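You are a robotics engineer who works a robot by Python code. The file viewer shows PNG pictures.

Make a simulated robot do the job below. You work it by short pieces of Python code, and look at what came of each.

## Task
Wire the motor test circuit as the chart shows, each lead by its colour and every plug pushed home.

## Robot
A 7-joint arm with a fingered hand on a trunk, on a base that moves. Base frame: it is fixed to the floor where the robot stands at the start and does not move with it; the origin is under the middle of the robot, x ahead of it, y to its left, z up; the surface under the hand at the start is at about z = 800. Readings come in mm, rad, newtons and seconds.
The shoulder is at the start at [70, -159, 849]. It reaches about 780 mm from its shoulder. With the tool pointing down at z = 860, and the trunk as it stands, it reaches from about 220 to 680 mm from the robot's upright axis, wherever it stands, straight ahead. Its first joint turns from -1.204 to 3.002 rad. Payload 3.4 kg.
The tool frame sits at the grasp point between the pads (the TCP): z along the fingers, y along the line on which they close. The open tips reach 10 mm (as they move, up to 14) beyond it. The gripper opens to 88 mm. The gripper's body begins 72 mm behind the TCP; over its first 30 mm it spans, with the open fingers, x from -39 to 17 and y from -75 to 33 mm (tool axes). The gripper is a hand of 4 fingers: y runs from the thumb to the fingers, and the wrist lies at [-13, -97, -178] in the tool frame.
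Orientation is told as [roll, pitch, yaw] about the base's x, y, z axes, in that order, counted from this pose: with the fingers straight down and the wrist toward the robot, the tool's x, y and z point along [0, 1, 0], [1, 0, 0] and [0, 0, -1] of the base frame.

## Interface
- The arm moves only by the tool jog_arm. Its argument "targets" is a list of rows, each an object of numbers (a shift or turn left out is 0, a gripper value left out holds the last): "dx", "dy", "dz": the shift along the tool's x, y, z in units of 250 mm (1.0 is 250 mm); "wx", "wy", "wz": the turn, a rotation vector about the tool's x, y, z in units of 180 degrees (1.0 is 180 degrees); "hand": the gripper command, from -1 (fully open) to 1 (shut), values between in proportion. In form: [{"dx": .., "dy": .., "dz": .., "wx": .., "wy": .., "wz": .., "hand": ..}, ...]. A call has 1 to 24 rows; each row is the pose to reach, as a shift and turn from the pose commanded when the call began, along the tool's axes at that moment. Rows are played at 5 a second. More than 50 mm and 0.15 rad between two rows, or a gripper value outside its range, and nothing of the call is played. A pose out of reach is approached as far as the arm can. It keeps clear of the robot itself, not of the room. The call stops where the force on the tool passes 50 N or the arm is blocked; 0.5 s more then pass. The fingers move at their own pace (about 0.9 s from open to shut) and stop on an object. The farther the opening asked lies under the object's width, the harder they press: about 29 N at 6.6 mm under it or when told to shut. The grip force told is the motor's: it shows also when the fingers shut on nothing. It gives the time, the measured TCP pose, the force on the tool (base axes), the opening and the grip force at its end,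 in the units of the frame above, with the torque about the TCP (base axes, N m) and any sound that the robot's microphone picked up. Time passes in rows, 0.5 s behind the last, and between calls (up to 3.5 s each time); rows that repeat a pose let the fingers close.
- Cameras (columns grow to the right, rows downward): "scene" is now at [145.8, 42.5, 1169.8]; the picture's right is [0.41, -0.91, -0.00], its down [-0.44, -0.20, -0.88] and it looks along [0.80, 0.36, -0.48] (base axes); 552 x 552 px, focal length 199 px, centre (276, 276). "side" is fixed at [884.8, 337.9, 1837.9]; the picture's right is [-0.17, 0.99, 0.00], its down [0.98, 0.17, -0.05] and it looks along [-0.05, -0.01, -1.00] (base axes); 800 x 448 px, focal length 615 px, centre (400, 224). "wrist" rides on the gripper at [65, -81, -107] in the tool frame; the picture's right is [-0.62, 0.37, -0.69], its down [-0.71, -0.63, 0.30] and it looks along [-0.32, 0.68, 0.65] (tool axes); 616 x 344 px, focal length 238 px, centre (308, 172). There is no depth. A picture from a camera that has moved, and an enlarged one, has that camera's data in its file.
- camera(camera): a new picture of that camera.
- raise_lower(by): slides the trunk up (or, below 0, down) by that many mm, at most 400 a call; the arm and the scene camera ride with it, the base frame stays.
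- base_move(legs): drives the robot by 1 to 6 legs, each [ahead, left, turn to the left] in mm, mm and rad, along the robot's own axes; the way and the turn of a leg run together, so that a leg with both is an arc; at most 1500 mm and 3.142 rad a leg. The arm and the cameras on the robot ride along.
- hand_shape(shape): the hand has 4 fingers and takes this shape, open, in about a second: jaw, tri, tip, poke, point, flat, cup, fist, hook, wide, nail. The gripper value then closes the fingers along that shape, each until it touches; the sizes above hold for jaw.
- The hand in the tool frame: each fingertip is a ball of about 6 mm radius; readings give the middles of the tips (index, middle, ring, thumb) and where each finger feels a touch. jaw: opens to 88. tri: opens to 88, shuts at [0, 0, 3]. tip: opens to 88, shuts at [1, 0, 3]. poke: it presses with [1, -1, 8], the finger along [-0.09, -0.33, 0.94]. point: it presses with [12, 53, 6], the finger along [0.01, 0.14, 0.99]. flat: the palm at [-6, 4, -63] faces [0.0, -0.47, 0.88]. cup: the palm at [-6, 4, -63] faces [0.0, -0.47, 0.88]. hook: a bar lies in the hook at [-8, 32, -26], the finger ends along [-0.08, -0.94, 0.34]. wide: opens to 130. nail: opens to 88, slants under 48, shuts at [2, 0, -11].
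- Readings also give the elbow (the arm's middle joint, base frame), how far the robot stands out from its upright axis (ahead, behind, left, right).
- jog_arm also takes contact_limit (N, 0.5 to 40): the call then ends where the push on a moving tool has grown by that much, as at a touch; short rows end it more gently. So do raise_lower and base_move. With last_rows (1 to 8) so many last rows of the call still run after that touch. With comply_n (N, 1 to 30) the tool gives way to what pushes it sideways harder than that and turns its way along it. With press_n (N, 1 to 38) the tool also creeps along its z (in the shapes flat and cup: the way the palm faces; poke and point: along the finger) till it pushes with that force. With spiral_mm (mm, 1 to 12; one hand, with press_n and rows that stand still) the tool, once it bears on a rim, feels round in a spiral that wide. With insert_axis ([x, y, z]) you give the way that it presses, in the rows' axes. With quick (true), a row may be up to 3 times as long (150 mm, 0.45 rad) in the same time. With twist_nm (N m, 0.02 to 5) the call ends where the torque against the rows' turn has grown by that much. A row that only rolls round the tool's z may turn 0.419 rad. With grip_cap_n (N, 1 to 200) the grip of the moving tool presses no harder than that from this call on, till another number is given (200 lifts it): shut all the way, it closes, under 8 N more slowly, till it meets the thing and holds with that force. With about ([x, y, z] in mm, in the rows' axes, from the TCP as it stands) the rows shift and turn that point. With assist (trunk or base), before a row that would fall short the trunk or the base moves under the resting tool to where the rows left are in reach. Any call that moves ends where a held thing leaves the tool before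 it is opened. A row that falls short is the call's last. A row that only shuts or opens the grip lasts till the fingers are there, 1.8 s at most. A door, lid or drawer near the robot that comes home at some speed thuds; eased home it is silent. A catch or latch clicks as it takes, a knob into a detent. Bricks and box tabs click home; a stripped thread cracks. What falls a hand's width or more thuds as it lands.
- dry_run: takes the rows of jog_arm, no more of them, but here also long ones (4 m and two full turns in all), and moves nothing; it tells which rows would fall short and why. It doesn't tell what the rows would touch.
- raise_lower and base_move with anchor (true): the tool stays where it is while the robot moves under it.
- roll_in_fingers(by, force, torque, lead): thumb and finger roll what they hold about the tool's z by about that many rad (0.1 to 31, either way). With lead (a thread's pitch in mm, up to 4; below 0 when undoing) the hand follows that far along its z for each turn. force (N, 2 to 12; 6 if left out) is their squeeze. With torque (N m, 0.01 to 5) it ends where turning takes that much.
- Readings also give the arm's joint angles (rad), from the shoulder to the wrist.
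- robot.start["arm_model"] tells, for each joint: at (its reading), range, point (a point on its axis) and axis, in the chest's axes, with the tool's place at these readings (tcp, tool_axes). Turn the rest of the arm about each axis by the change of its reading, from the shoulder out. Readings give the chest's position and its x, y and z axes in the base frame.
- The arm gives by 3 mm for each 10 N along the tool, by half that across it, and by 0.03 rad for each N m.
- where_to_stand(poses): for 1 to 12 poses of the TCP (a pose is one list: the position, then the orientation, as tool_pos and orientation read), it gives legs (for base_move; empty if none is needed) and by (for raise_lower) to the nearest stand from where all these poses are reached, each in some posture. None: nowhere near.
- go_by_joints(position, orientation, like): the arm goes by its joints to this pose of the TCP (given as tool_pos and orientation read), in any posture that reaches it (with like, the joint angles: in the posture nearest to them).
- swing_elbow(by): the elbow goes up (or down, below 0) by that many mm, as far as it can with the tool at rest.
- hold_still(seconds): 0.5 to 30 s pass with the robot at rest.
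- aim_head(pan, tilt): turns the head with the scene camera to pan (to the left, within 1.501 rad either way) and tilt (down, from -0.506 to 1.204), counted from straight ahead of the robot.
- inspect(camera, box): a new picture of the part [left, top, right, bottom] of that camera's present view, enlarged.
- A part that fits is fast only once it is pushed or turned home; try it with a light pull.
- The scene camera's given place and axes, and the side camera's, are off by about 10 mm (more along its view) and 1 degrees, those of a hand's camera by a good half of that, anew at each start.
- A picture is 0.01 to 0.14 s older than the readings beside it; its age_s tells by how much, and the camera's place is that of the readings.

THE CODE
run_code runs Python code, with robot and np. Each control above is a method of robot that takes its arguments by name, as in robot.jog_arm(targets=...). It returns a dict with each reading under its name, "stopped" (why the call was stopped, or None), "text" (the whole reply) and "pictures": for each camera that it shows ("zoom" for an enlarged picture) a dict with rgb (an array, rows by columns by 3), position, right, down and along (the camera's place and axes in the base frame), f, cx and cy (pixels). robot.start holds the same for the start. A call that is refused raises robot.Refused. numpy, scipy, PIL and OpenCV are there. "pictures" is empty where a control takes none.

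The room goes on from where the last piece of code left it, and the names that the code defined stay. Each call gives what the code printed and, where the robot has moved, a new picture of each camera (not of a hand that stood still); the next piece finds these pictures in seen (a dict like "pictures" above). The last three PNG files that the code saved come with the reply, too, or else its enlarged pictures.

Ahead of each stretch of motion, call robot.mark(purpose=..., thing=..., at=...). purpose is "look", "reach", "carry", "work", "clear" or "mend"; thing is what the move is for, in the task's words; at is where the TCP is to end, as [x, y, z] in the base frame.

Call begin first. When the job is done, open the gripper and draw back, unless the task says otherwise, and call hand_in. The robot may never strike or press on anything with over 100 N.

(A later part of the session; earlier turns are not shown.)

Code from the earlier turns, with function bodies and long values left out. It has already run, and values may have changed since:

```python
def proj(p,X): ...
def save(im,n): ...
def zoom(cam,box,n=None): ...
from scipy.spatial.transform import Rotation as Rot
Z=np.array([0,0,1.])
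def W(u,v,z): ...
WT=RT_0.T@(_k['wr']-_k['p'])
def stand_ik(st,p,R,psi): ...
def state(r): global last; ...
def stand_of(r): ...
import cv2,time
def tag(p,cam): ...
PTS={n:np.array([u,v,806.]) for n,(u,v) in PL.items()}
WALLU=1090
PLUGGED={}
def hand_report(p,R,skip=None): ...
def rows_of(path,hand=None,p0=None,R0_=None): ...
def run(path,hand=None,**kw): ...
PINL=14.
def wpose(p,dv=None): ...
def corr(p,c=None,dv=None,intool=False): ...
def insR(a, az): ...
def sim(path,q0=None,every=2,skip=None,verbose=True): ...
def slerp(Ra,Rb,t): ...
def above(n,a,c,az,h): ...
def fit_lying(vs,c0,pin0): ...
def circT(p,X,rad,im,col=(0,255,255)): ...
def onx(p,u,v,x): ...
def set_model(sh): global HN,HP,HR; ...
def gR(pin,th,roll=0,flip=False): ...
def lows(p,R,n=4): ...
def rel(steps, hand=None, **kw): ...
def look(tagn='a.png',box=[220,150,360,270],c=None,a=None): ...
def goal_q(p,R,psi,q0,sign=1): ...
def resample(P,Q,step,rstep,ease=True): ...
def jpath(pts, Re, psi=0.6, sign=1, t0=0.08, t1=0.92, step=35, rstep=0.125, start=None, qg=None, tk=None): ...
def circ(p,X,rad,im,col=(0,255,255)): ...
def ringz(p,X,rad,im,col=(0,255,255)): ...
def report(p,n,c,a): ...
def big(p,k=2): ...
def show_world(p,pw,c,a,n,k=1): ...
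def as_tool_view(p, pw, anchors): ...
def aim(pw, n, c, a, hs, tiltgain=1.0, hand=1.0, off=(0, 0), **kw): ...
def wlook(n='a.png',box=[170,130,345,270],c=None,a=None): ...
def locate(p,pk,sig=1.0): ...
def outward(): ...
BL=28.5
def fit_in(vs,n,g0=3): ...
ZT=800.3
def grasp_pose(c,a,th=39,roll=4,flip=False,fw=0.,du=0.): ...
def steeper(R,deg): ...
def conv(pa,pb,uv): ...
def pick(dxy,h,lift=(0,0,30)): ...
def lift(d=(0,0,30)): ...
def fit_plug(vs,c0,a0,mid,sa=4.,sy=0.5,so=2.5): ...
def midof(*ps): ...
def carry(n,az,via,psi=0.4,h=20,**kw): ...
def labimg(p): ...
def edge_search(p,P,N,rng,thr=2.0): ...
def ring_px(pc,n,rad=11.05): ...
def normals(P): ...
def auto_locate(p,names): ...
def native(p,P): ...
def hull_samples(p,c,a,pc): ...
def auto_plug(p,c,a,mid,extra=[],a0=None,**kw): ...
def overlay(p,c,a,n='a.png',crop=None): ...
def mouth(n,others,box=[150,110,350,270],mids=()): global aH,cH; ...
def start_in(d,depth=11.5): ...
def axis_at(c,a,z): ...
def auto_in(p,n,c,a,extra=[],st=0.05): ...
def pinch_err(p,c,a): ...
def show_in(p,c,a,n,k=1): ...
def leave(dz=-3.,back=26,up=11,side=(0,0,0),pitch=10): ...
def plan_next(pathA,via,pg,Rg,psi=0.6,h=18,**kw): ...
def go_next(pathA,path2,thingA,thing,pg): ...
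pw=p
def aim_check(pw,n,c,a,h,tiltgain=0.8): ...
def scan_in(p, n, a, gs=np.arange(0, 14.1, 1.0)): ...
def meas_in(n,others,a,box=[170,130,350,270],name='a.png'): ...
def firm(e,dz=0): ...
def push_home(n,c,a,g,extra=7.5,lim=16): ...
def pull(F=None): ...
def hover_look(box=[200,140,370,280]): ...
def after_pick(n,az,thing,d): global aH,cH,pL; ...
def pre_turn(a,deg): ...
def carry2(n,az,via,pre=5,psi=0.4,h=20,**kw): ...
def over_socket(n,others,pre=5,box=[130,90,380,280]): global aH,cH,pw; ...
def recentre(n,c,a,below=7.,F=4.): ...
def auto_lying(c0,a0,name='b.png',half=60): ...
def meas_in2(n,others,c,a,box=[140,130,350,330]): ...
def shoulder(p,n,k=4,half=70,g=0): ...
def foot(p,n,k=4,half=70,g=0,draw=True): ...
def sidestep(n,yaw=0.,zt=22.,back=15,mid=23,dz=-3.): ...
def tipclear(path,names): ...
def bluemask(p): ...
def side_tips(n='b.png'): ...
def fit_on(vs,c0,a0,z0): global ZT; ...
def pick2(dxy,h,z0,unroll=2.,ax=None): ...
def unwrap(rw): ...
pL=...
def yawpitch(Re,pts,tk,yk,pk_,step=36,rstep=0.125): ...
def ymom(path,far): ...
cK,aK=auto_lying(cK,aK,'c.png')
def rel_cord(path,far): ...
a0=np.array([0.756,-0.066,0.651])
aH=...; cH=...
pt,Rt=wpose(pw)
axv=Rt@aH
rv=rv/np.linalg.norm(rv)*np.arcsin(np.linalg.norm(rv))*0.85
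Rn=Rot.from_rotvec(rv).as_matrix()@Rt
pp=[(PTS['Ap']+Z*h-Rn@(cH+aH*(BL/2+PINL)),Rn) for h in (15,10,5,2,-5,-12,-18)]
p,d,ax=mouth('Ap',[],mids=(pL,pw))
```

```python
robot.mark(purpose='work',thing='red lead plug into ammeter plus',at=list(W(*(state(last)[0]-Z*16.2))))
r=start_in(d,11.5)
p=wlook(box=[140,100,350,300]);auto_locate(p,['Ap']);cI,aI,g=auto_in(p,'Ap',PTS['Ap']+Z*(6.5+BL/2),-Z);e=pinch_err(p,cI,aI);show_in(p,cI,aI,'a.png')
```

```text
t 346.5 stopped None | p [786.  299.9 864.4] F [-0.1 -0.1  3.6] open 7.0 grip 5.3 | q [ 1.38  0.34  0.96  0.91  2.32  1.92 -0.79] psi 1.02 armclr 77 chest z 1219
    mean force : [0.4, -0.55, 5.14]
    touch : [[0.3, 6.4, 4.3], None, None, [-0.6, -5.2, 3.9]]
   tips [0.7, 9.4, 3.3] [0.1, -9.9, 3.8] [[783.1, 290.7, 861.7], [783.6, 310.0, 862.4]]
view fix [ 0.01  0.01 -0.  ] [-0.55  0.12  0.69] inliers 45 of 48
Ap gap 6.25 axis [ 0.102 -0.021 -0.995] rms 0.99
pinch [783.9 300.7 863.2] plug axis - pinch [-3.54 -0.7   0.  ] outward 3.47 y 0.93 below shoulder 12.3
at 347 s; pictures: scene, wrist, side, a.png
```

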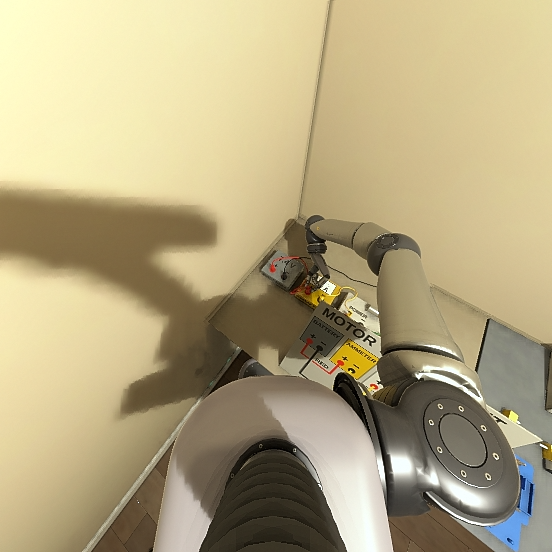

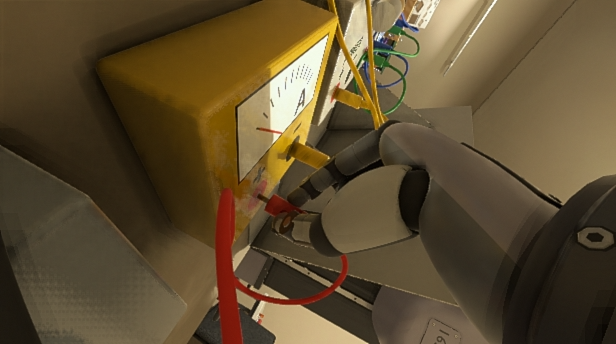

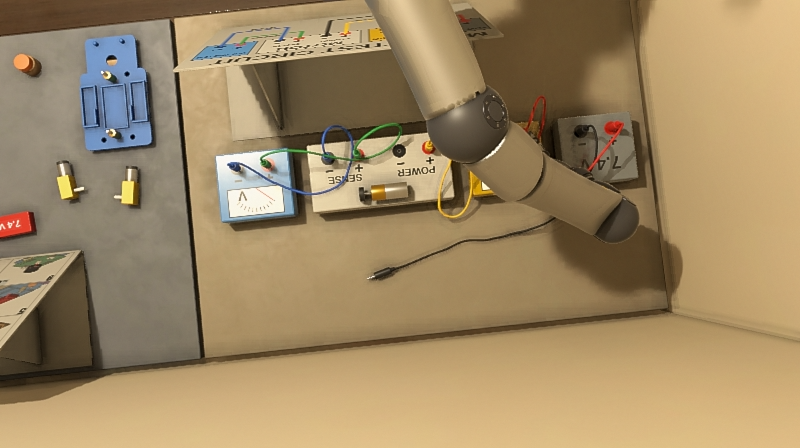

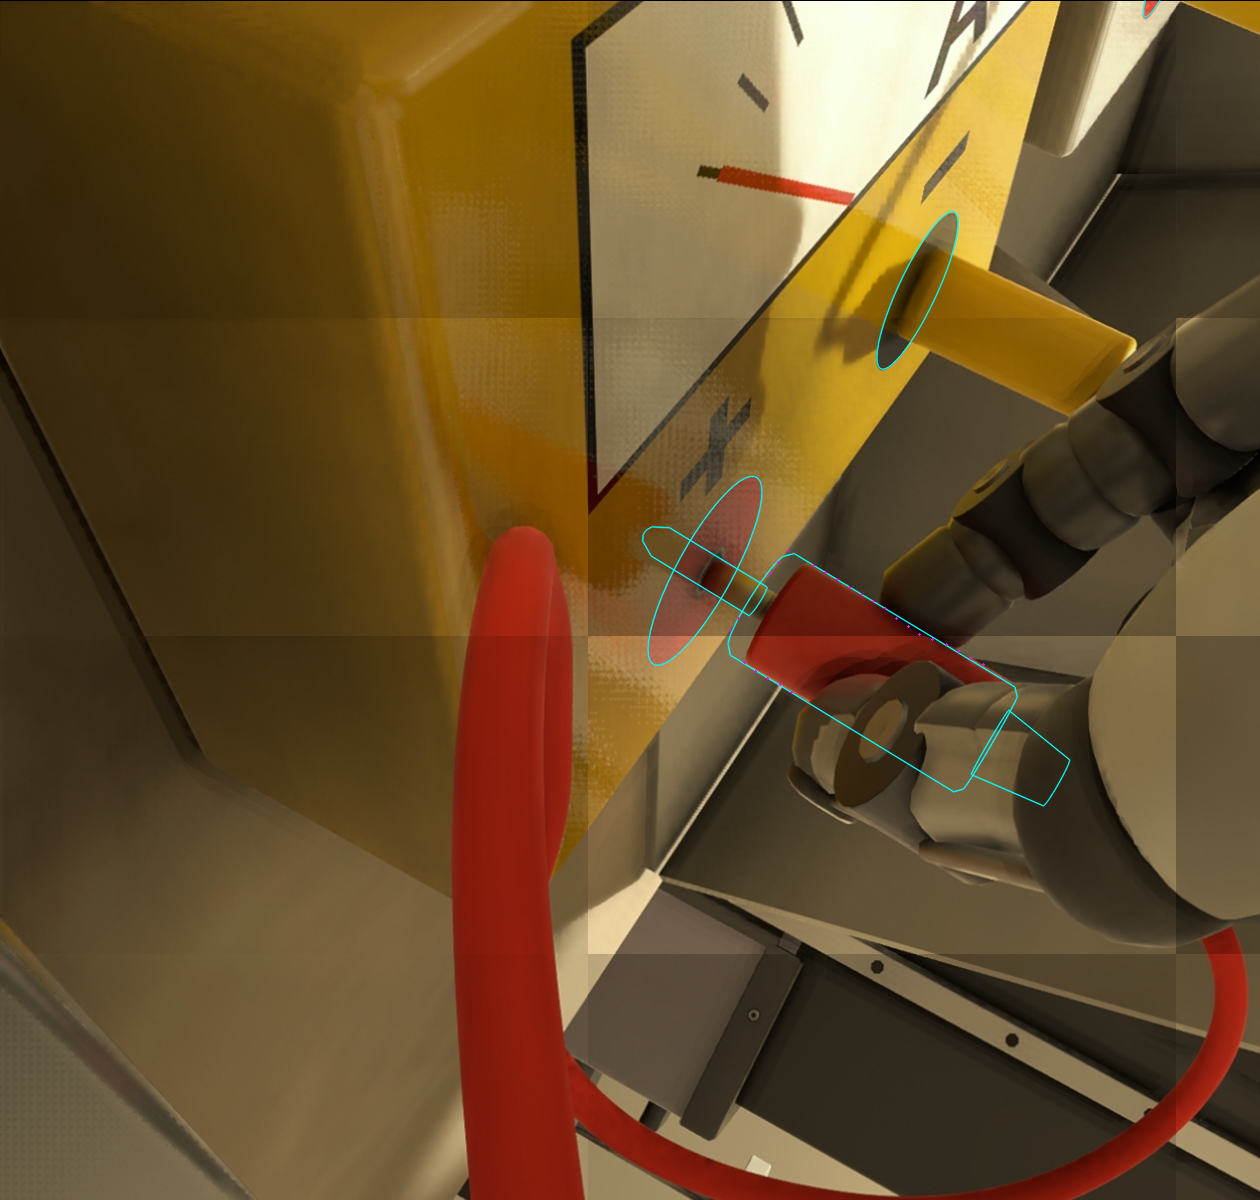

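```python
cI,aI,g=auto_in(p,'Ap',PTS['Ap']-aI*(8.8+BL/2),aI);e=pinch_err(p,cI,aI);show_in(p,cI,aI,'a.png')
```

```text
Ap gap 8.58 axis [ 0.076 -0.036 -0.996] rms 0.76
pinch [783.9 300.7 863.2] plug axis - pinch [-2.94 -0.37  0.  ] outward 2.90 y 0.56 below shoulder 14.7
at 347 s; pictures: a.png
```

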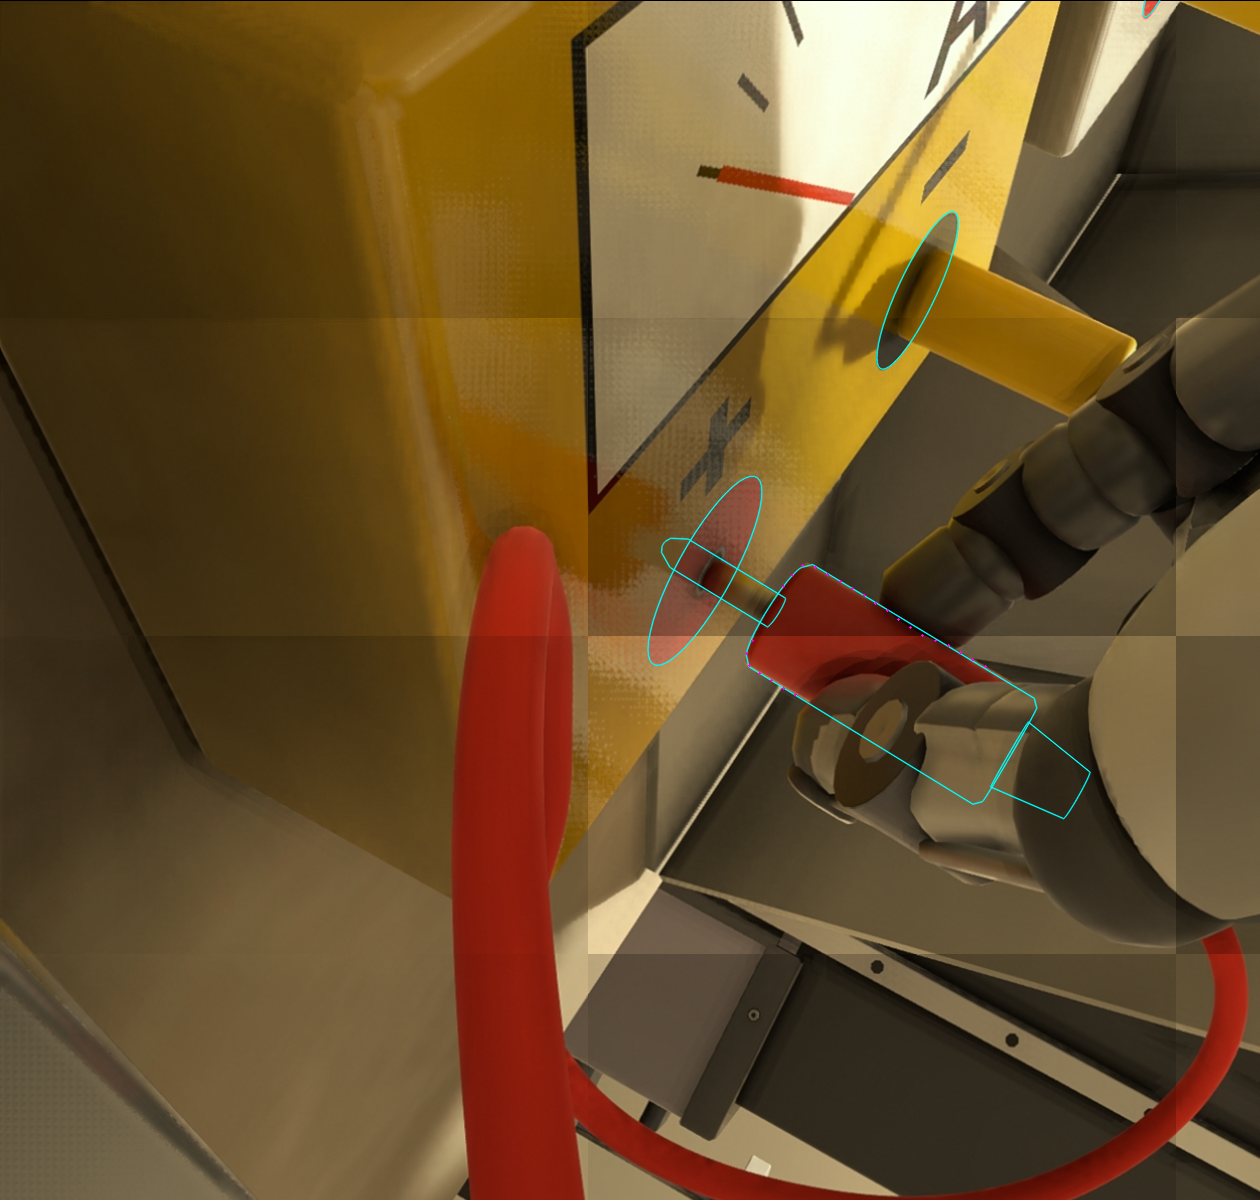

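```python
r=recentre('Ap',cI,aI,F=1.5)
p,cI,aI,g,e=meas_in2('Ap',['Ap'],cI,aI,box=[140,100,350,300])
```

```text
shift [-1.7 -0.7  8.2]
t 348.7 stopped None | p [785.3 299.6 872.1] F [ 0.   0.4 -0.5] open 14.1 grip 0.0 | q [ 1.4   0.36  0.96  0.96  2.33  1.91 -0.77] psi 1.03 armclr 81 chest z 1219
   tips [0.3, 13.1, 3.4] [-0.3, -13.9, 3.0] [[781.8, 286.8, 869.6], [783.6, 313.7, 871.0]]
view fix [ 0.  0. -0.] [-0.48 -0.07  0.37] inliers 45 of 48
Ap gap 7.89 axis [ 0.094 -0.013 -0.996] rms 0.41
pinch [782.8 300.8 870.5] plug axis - pinch [-2.93 -0.89  0.  ] outward 2.84 y 1.08 below shoulder 6.7
at 349 s; pictures: scene, wrist, side, a.png
```

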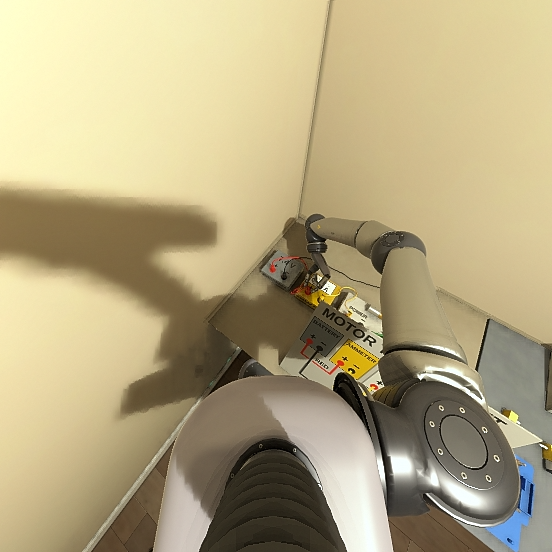

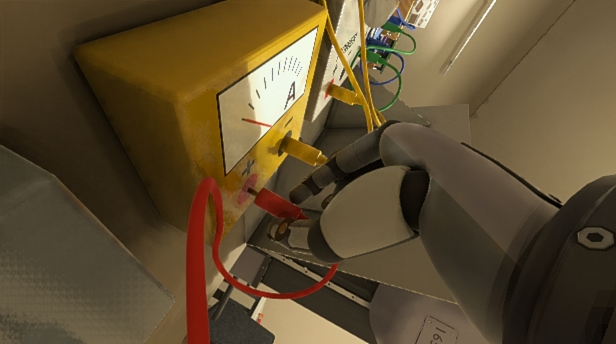

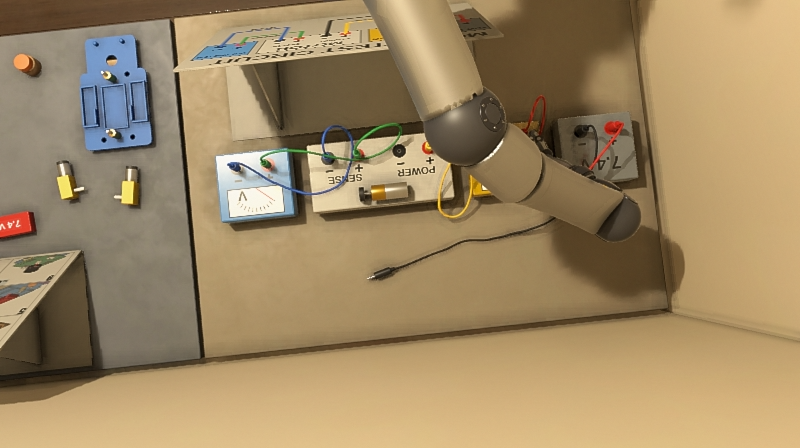

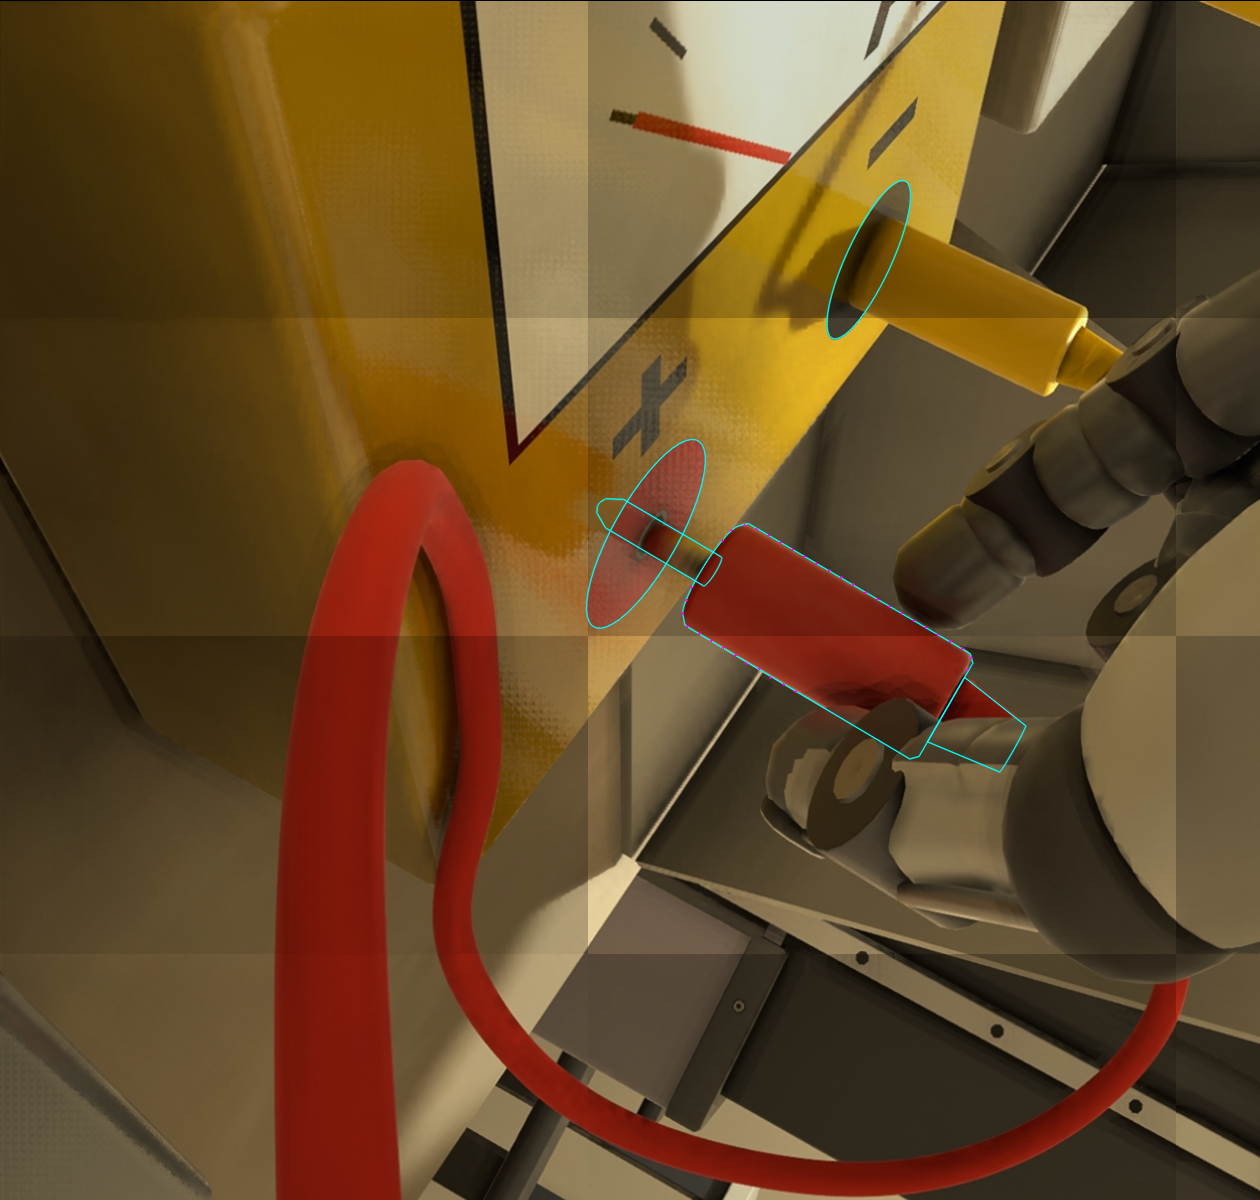

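```python
r=firm((-2.2,0.0),0)
p,cI,aI,g,e=meas_in2('Ap',['Ap'],cI,aI,box=[140,100,350,300])
```

```text
t 350.7 stopped None | p [784.8 301.  872.1] F [ 0.7 -0.4 -0.4] open 7.0 grip 12.1 | q [ 1.4   0.36  0.96  0.97  2.33  1.91 -0.76] psi 1.03 armclr 81 chest z 1219
    mean force : [-0.01, -0.25, 0.05]
    touch : [[1.1, 6.7, 3.3], None, None, [0.4, -6.2, 2.0]]
   tips [1.0, 10.2, 2.9] [-0.3, -9.0, 1.7] [[782.4, 291.0, 869.3], [783.9, 310.1, 871.6]]
view fix [ 0. -0.  0.] [-0.32 -0.82  0.44] inliers 45 of 48
Ap gap 7.91 axis [ 0.068 -0.009 -0.998] rms 0.41
pinch [781.5 301.1 870.7] plug axis - pinch [-0.83 -1.26  0.  ] outward 0.72 y 1.31 below shoulder 6.5
at 351 s; pictures: scene, wrist, side, a.png
```

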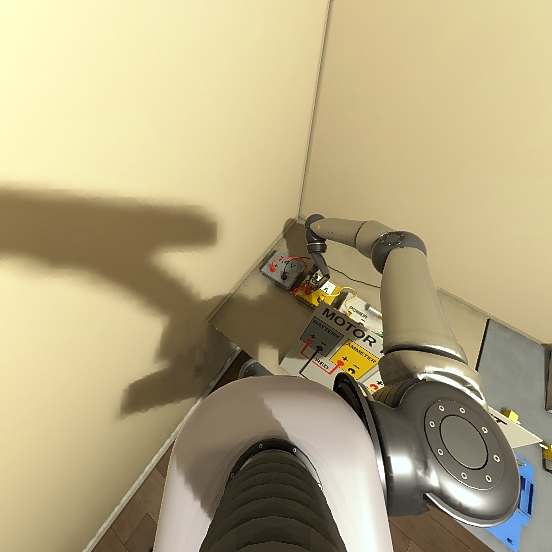

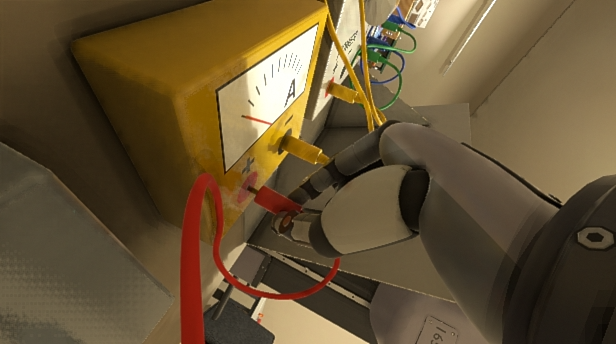

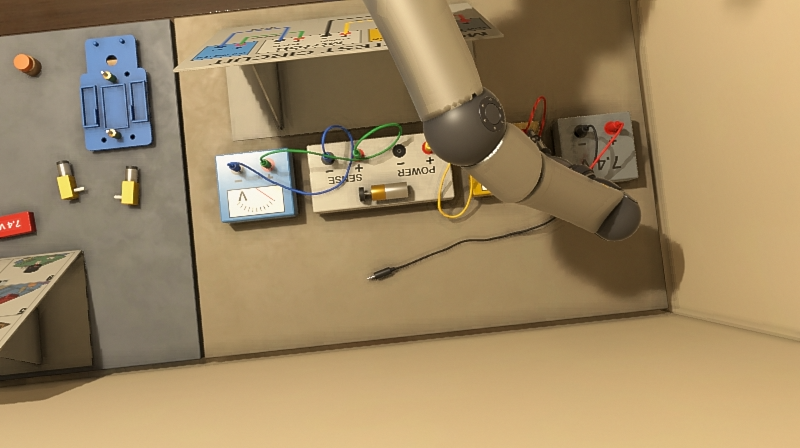

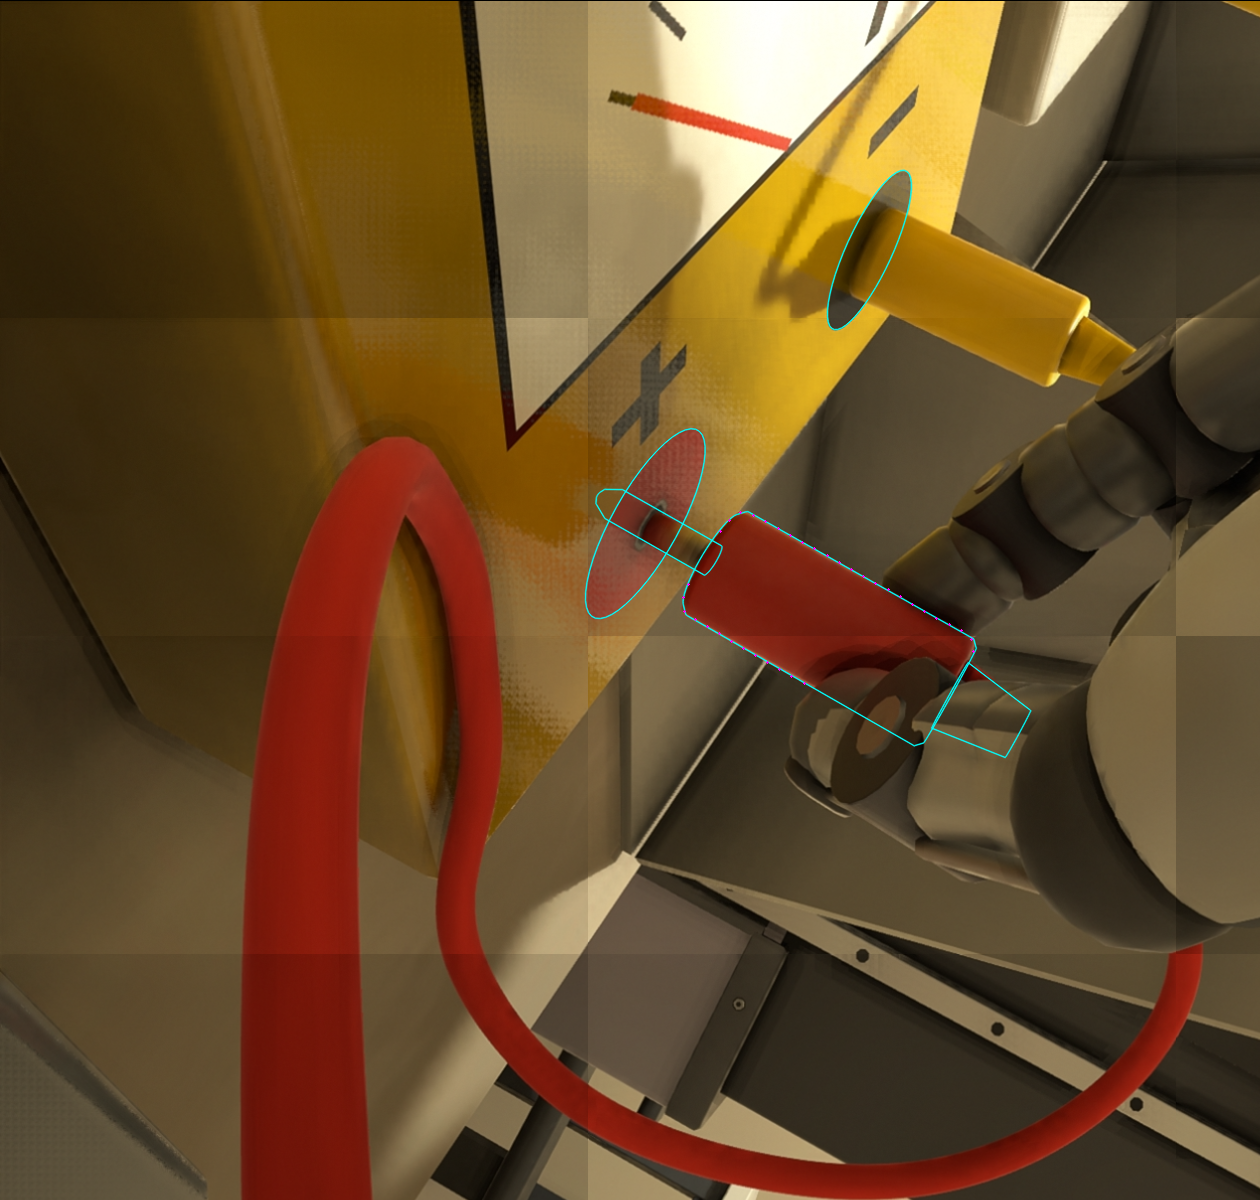

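```python
D=g+7.5;zs=np.r_[np.arange(1,D,1.6),D,D,D];s=(0.7,-0.8)
r=rel([(s[0]*min(1,(i+1)/3),s[1]*min(1,(i+1)/3),-z) for i,z in enumerate(zs)],hand=1,contact_limit=16)
p,cI,aI,g,e=meas_in2('Ap',['Ap'],PTS['Ap']+Z*BL/2,-Z,box=[140,100,350,300])
save(np.hstack([shoulder(p,'Ap'),foot(p,'Ap')]),'b.png')
```

```text
t 353.5 stopped None | p [783.9 299.4 861. ] F [ 1.9  0.7 13.3] open 7.1 grip 12.1 | q [ 1.36  0.34  0.96  0.91  2.32  1.91 -0.79] psi 1.02 armclr 73 chest z 1218
    mean force : [1.39, 0.95, 13.46]
    touch : [[0.7, 6.5, 2.7], None, None, [-1.6, -5.2, 2.0]]
    heard : snap
   tips [1.0, 10.2, 2.9] [-1.6, -9.4, 2.5] [[781.4, 289.4, 858.3], [781.5, 309.0, 861.1]]
view fix [0.01 0.   0.  ] [-0.11 -0.42  0.18] inliers 37 of 48
Ap gap -0.68 axis [ 0.007  0.005 -1.   ] rms 0.42
pinch [782.1 300.  859.5] plug axis - pinch [ 0.48 -0.56  0.  ] outward -0.53 y 0.52 below shoulder 9.3
at 354 s; pictures: scene, wrist, side, a.png, b.png
```

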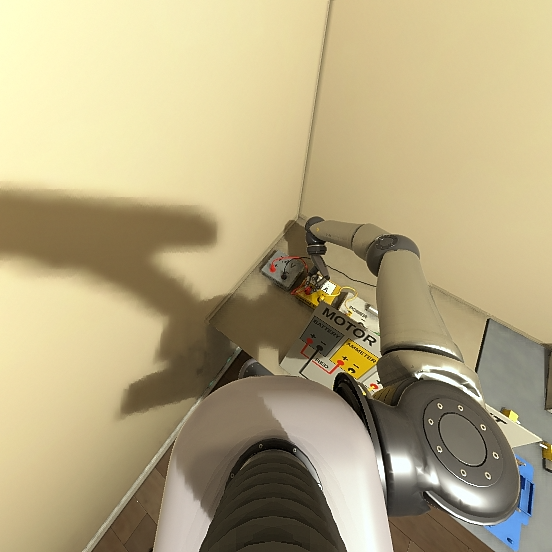

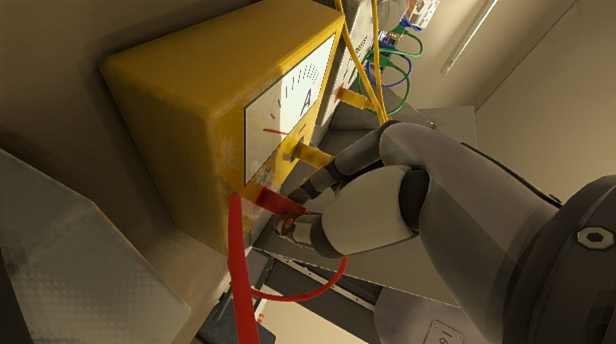

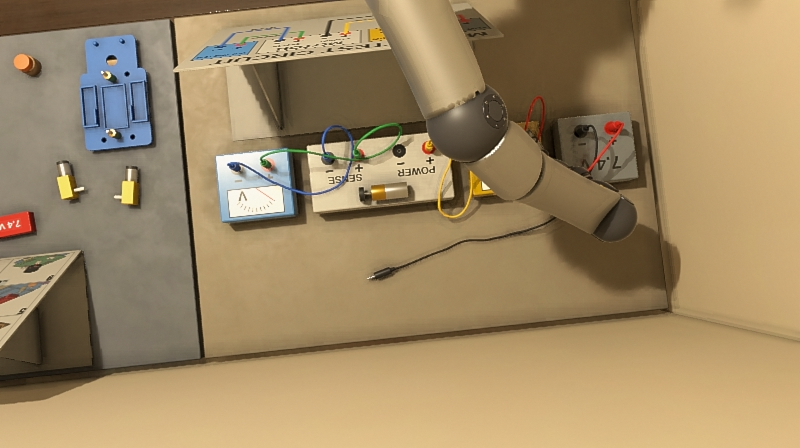

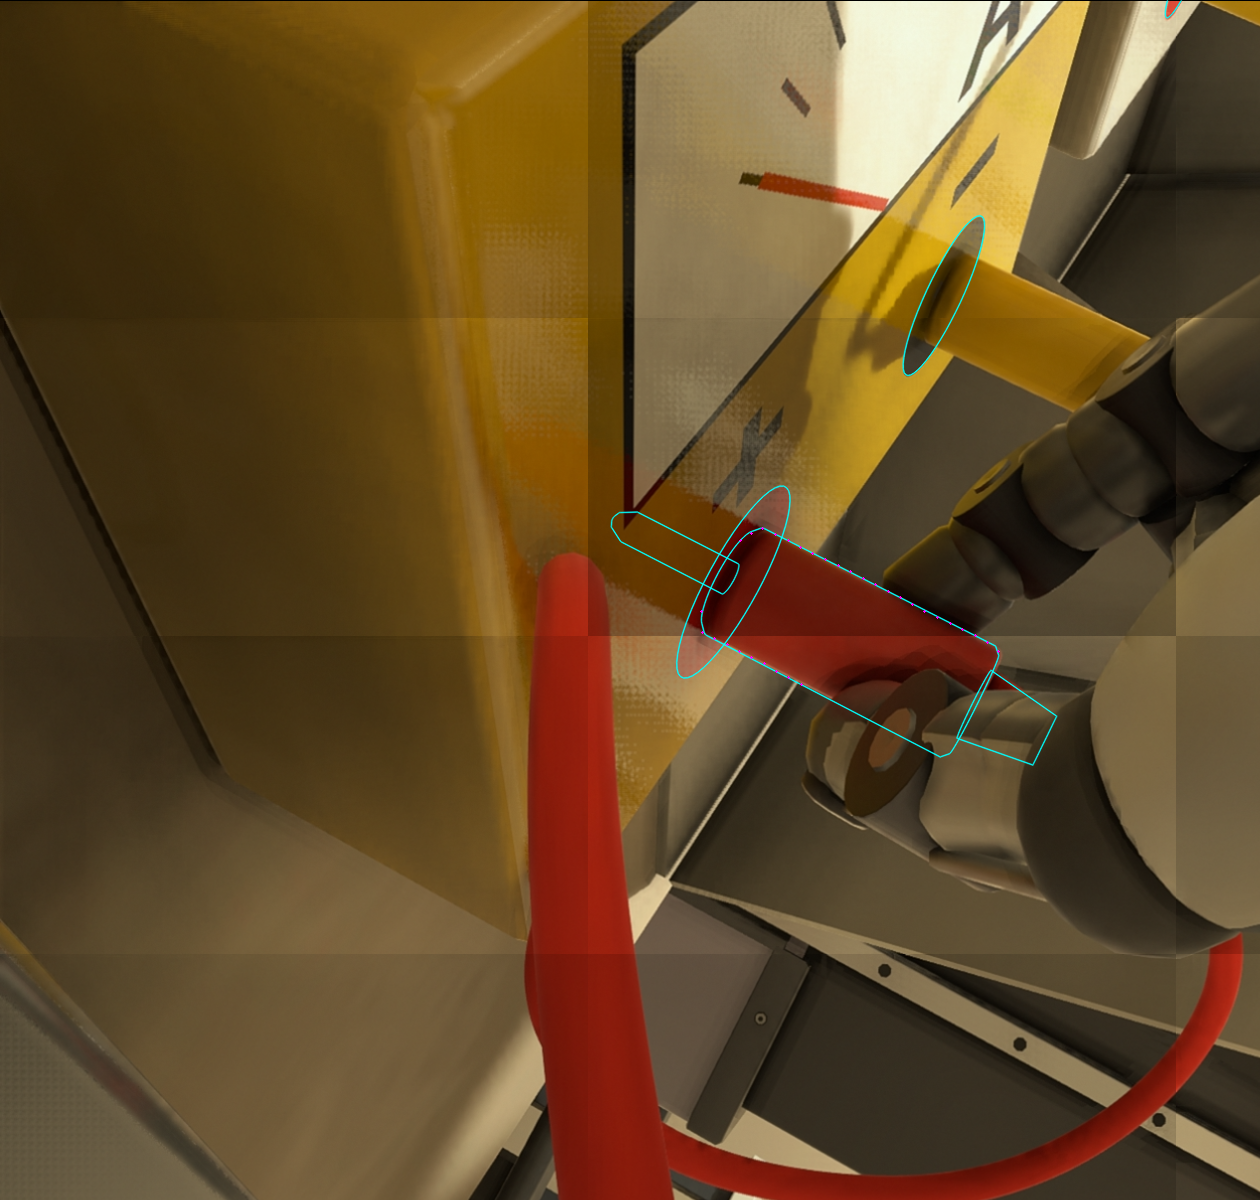

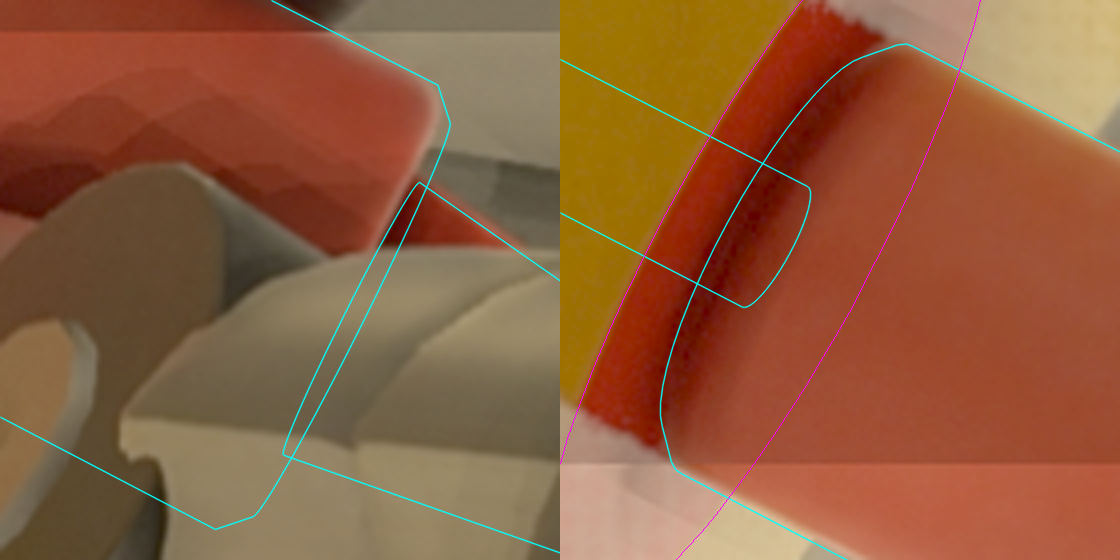

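```python
r=rel([(0,0,z) for z in (3,6,9,10.8,10.8,10.8)],hand=1)
p=wlook(box=[140,100,350,300]);auto_locate(p,['Ap'])
save(np.hstack([shoulder(p,'Ap'),foot(p,'Ap')]),'a.png')
```

```text
t 355.7 stopped None | p [783.9 298.5 867.5] F [ 0.7  1.8 -1.5] open 7.0 grip 12.5 | q [ 1.39  0.36  0.96  0.97  2.32  1.9  -0.76] psi 1.03 armclr 79 chest z 1218
    mean force : [0.15, 1.02, -0.16]
    touch : [[0.7, 6.0, 3.5], None, None, [3.2, -6.1, 3.0]]
   tips [0.5, 8.9, 3.2] [2.9, -9.7, 2.9] [[781.0, 289.8, 865.0], [783.8, 308.3, 863.7]]
view fix [0. 0. 0.] [-0.42  0.29 -0.17] inliers 38 of 48
at 356 s; pictures: scene, wrist, side, a.png
```

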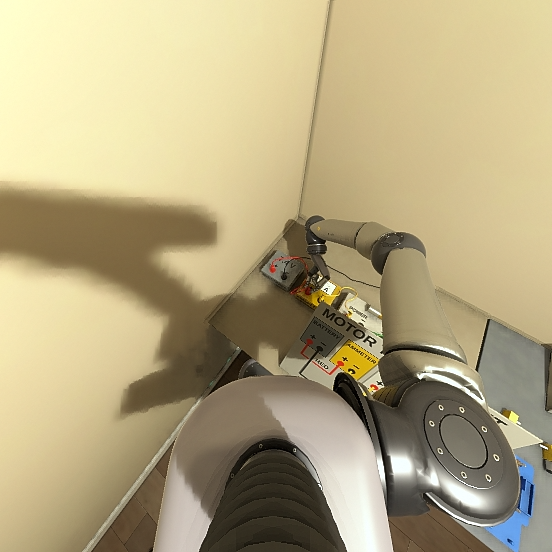

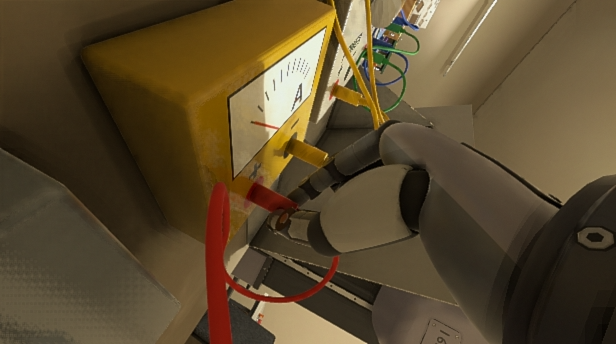

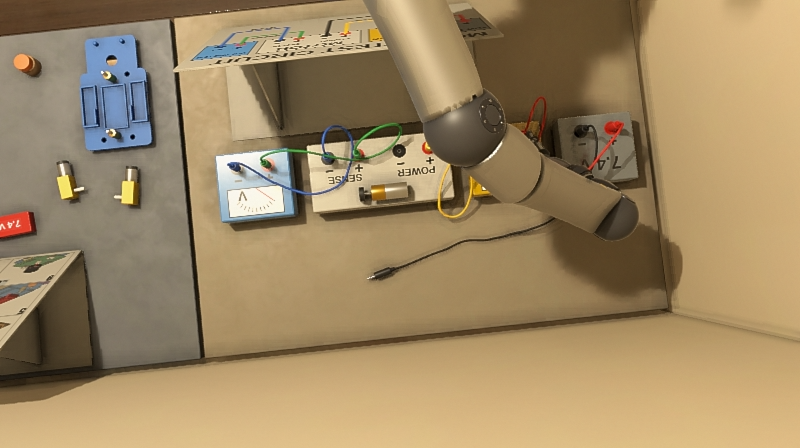

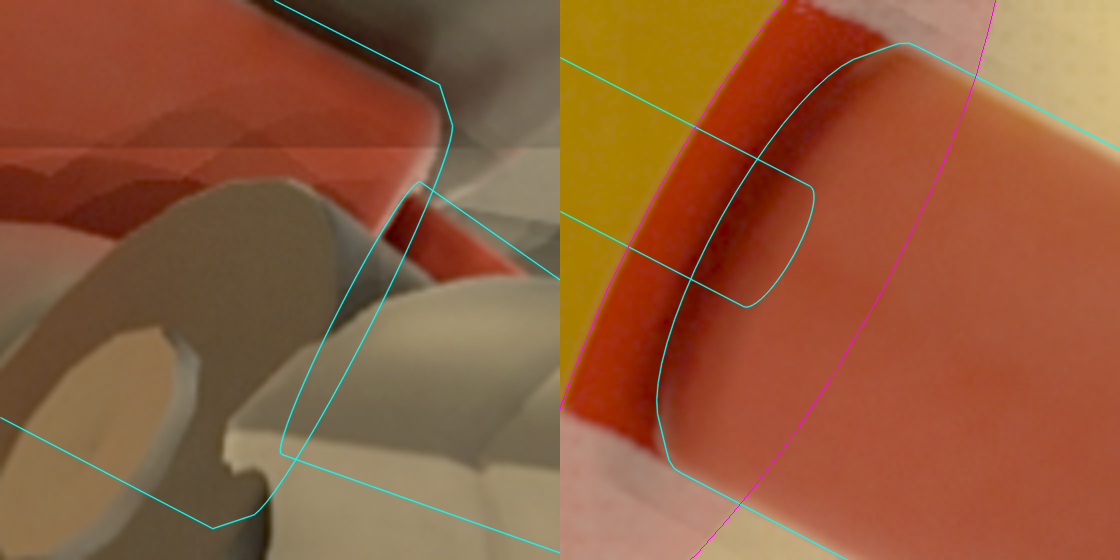

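```python
PLUGGED['Ap']='r'
cK,aK=auto_lying(cK,aK,'c.png');cB,aB=cK.copy(),aK.copy()
ps=tag(robot.camera(camera='side')['pictures']['side'],'side')
z=tag(zoom('side',[380,300,560,360],'a.png'),'side');print(WALLU,z['rgb'].shape)
im=z['rgb'].copy()
for uu,col in ((1080,(0,255,0)),(1090,(0,255,255)),(1100,(255,0,255))):
    P=np.array([proj(corr(z),np.array([uu,v,ZT])) for v in (-50,400)]);cv2.polylines(im,[P.astype(np.int32)],False,col,1)
save(im,'a.png')
for roll in (1.5,4):
    pg,Rg=grasp_pose(cB,aB,41,roll,True)
    print('grasp',pg.round(1),hand_report(pg,Rg),lows(pg,Rg),(pg+Rg@np.array([65,-81,-107.])).round(0),(pg+Rg@WT).round(0))
    for psi in (0.4,0.6,0.8,1.0):
        print('   ',psi,[(q.round(2).tolist(),int(c)) for q,c in stand_ik(stand_of(last),pg,Rg,psi) if q[5]>0])
```

```text
lying [977.2  54.3 806.4] [ 0.261 -0.965  0.   ] rms 0.59 [ 0. -0. -0.]
1090 (448, 800, 3)
grasp [976.3  56.4 808.4] (np.float64(20.012499731222533), 'cam', np.float64(6.242538189485913), 'DIP') [('DIP', np.float64(6.2)), ('thIP', np.float64(11.6)), ('ring2', np.float64(12.4)), ('ring', np.float64(16.8))] [1046.   97.  934.] [1034.  203.  937.]
    0.4 [([1.26, 0.46, 0.5, 0.52, 2.19, 1.62, 0.55], 16)]
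    0.6 [([1.23, 0.5, 0.71, 0.52, 2.0, 1.66, 0.57], 16)]
    0.8 [([1.19, 0.54, 0.92, 0.52, 1.81, 1.71, 0.59], 16)]
    1.0 [([1.14, 0.57, 1.14, 0.52, 1.61, 1.76, 0.6], 16)]
grasp [976.2  56.4 808.4] (np.float64(25.73803903471935), 'cam', np.float64(5.168513403980569), 'DIP') [('DIP', np.float64(5.2)), ('ring2', np.float64(12.2)), ('thIP', np.float64(12.6)), ('ring', np.float64(15.8))] [1040.   96.  937.] [1028.  201.  941.]
    0.4 [([1.33, 0.49, 0.47, 0.64, 2.19, 1.55, 0.62], 21)]
    0.6 [([1.29, 0.55, 0.68, 0.64, 2.0, 1.6, 0.65], 21)]
    0.8 [([1.24, 0.59, 0.9, 0.64, 1.81, 1.66, 0.67], 21)]
    1.0 [([1.17, 0.63, 1.12, 0.64, 1.62, 1.72, 0.68], 21)]
at 356 s; pictures: c.png, a.png
```

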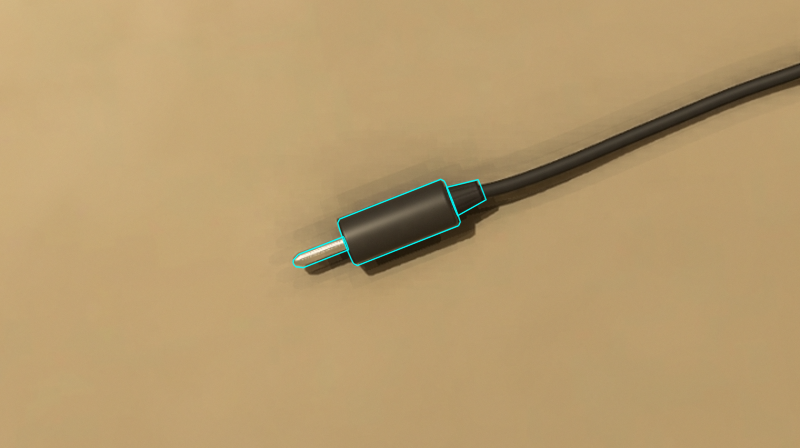

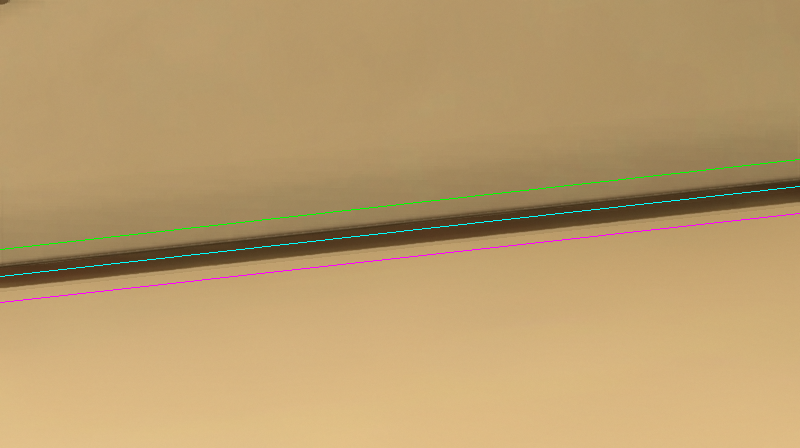

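```python
pg,Rg=grasp_pose(cB,aB,41,2.5,True)
pathA,p1,R1=leave(dz=-2.5,up=16)
print(p1)
via=[np.array(v,float) for v in [[838,292,928],[900,200,930],[955,90,875]]]
path2=plan_next(pathA,via,pg,Rg,psi=0.7,t0=0.02,t1=0.85)
qs=sim(pathA+path2,skip='Ap',every=1)
```

```text
[809.82193066 296.2238706  883.5       ]
0 [784. 298. 865.] [ 1.38  0.35  0.96  0.95  2.32  1.9  -0.77] psi 1.03 arm 77 env 113 wrist low 12 PIP lim 0.11 err 0.0 dq 0.00
1 [784. 298. 865.] [ 1.38  0.35  0.96  0.95  2.32  1.9  -0.77] psi 1.03 arm 77 env 113 wrist low 12 PIP lim 0.11 err 0.0 dq 0.00
2 [788. 298. 866.] [ 1.39  0.36  0.95  0.96  2.31  1.89 -0.76] psi 1.02 arm 79 env 113 wrist low 13 DIP lim 0.12 err 0.0 dq 0.01
3 [798. 297. 873.] [ 1.44  0.38  0.94  1.01  2.29  1.86 -0.71] psi 1.02 arm 87 env 113 wrist low 17 DIP lim 0.15 err 0.1 dq 0.05
4 [810. 296. 884.] [ 1.5   0.41  0.93  1.07  2.26  1.84 -0.66] psi 1.01 arm 94 env 113 wrist low 26 DIP lim 0.17 err 0.1 dq 0.06
5 [817. 296. 900.] [ 1.53  0.42  0.93  1.09  2.27  1.86 -0.63] psi 1.01 arm 99 env 113 wrist low 38 DIP lim 0.14 err 0.1 dq 0.04
6 [833. 293. 925.] [ 1.6   0.44  0.92  1.11  2.28  1.9  -0.51] psi 1.00 arm 100 env 102 camcable low 64 DIP lim 0.11 err 0.1 dq 0.12
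7 [845. 288. 928.] [ 1.63  0.44  0.89  1.09  2.29  1.9  -0.41] psi 0.97 arm 93 env 89 cam low 73 DIP lim 0.11 err 0.1 dq 0.10
8 [857. 276. 929.] [ 1.65  0.46  0.86  1.11  2.28  1.89 -0.31] psi 0.95 arm 87 env 77 cam low 80 DIP lim 0.12 err 0.1 dq 0.10
9 [867. 260. 929.] [ 1.68  0.49  0.83  1.14  2.27  1.87 -0.21] psi 0.92 arm 82 env 68 cam low 88 DIP lim 0.14 err 0.1 dq 0.10
10 [877. 243. 930.] [ 1.7   0.52  0.79  1.17  2.26  1.85 -0.1 ] psi 0.90 arm 77 env 60 cam low 92 DIP lim 0.16 err 0.1 dq 0.10
11 [886. 225. 930.] [ 1.73  0.55  0.76  1.19  2.24  1.83 -0.  ] psi 0.87 arm 73 env 53 cam low 93 DIP lim 0.18 err 0.1 dq 0.10
12 [895. 209. 930.] [1.75 0.57 0.72 1.21 2.23 1.81 0.1 ] psi 0.85 arm 70 env 48 cam low 94 DIP lim 0.19 err 0.1 dq 0.10
13 [903. 195. 930.] [1.77 0.58 0.69 1.23 2.22 1.8  0.21] psi 0.82 arm 67 env 45 cam low 95 DIP lim 0.21 err 0.1 dq 0.10
14 [910. 181. 928.] [1.77 0.59 0.65 1.23 2.2  1.78 0.31] psi 0.79 arm 64 env 44 cam low 89 DIP lim 0.23 err 0.1 dq 0.10
15 [918. 166. 923.] [1.77 0.59 0.62 1.23 2.19 1.75 0.41] psi 0.76 arm 61 env 43 cam low 80 DIP lim 0.25 err 0.1 dq 0.10
16 [925. 151. 917.] [1.76 0.59 0.58 1.21 2.17 1.73 0.5 ] psi 0.73 arm 58 env 43 cam low 72 DIP lim 0.28 err 0.1 dq 0.10
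17 [933. 134. 908.] [1.74 0.59 0.55 1.19 2.16 1.7  0.59] psi 0.68 arm 54 env 43 cam low 64 DIP lim 0.31 err 0.1 dq 0.09
18 [941. 117. 896.] [1.71 0.59 0.52 1.15 2.14 1.66 0.68] psi 0.64 arm 49 env 43 cam low 60 DIP lim 0.34 err 0.1 dq 0.09
19 [951.  98. 881.] [1.65 0.58 0.49 1.08 2.13 1.63 0.75] psi 0.58 arm 42 env 42 cam low 57 PIP lim 0.38 err 0.1 dq 0.07
20 [964.  75. 858.] [1.55 0.56 0.48 0.94 2.12 1.6  0.74] psi 0.52 arm 30 env 34 cam low 55 DIP lim 0.41 err 0.1 dq 0.14
21 [973.  62. 837.] [1.44 0.54 0.49 0.8  2.13 1.59 0.67] psi 0.48 arm 22 env 25 cam low 33 DIP lim 0.42 err 0.1 dq 0.14
22 [976.  56. 826.] [1.39 0.53 0.5  0.71 2.14 1.59 0.63] psi 0.45 arm 18 env 22 cam low 23 DIP lim 0.42 err 0.0 dq 0.09
n 23 min arm 18 env 22 low 12 lim 0.11 | max err 0.1 dq 0.14 end [1.39 0.53 0.5  0.71 2.14 1.59 0.63] psi 0.45 arm 18 env 22 cam low 23 DIP
at 356 s; pictures: none, as the robot has not moved
```

```python
robot.mark(purpose='clear',thing='red lead plug in ammeter plus',at=list(W(*p1)))
r=run(pathA,hand=0.58)
if not r['stopped']:
    p=wlook(box=[130,100,350,330]);auto_locate(p,['Ap']);save(np.vstack([np.hstack([shoulder(p,'Ap'),foot(p,'Ap')]),np.hstack([shoulder(p,'Am'),foot(p,'Am')])]),'c.png')
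    path2=jpath(via+[pg+Z*18],Rg,psi=0.7,t0=0.02,t1=0.85,step=42,rstep=0.135);sim(path2,verbose=False)
    t=robot.dry_run(targets=rows_of(path2))['text'];print(t[:80])
    if 'every row is in reach' in t:
        robot.mark(purpose='reach',thing='free plug of the black lead',at=list(W(*pg)))
        r=run(path2,hand=0.58)
        if not r['stopped']: p=hover_look();side_tips()
```

```text
t 358.0 stopped None | p [810.  297.2 882.6] F [0.9 0.1 0.5] open 19.5 grip 0.0 | q [ 1.5   0.4   0.93  1.07  2.26  1.83 -0.66] psi 1.01 armclr 95 chest z 1218
view fix [0. 0. 0.] [-0.62 -0.01  0.33] inliers 38 of 48
n 18 min arm 18 env 22 low 23 lim 0.11 | max err 0.1 dq 0.15 end [1.37 0.52 0.5  0.68 2.14 1.6  0.62] psi 0.45 arm 18 env 22 cam low 23 DIP
every row is in reach
fingertips at the last pose, as now bent (base frame): [[9
t 362.1 stopped None | p [974.2  54.4 826.3] F [-0.  -0.5 -0.3] open 19.5 grip 0.1 | q [1.4  0.54 0.5  0.74 2.13 1.59 0.64] psi 0.47 armclr 21 chest z 1218
pinch - plug [-1.5 -2.4 18.2] tips [-1.9 -1.8 17.8]
at 362 s; pictures: scene, wrist, side, c.png, a.png, b.png
```

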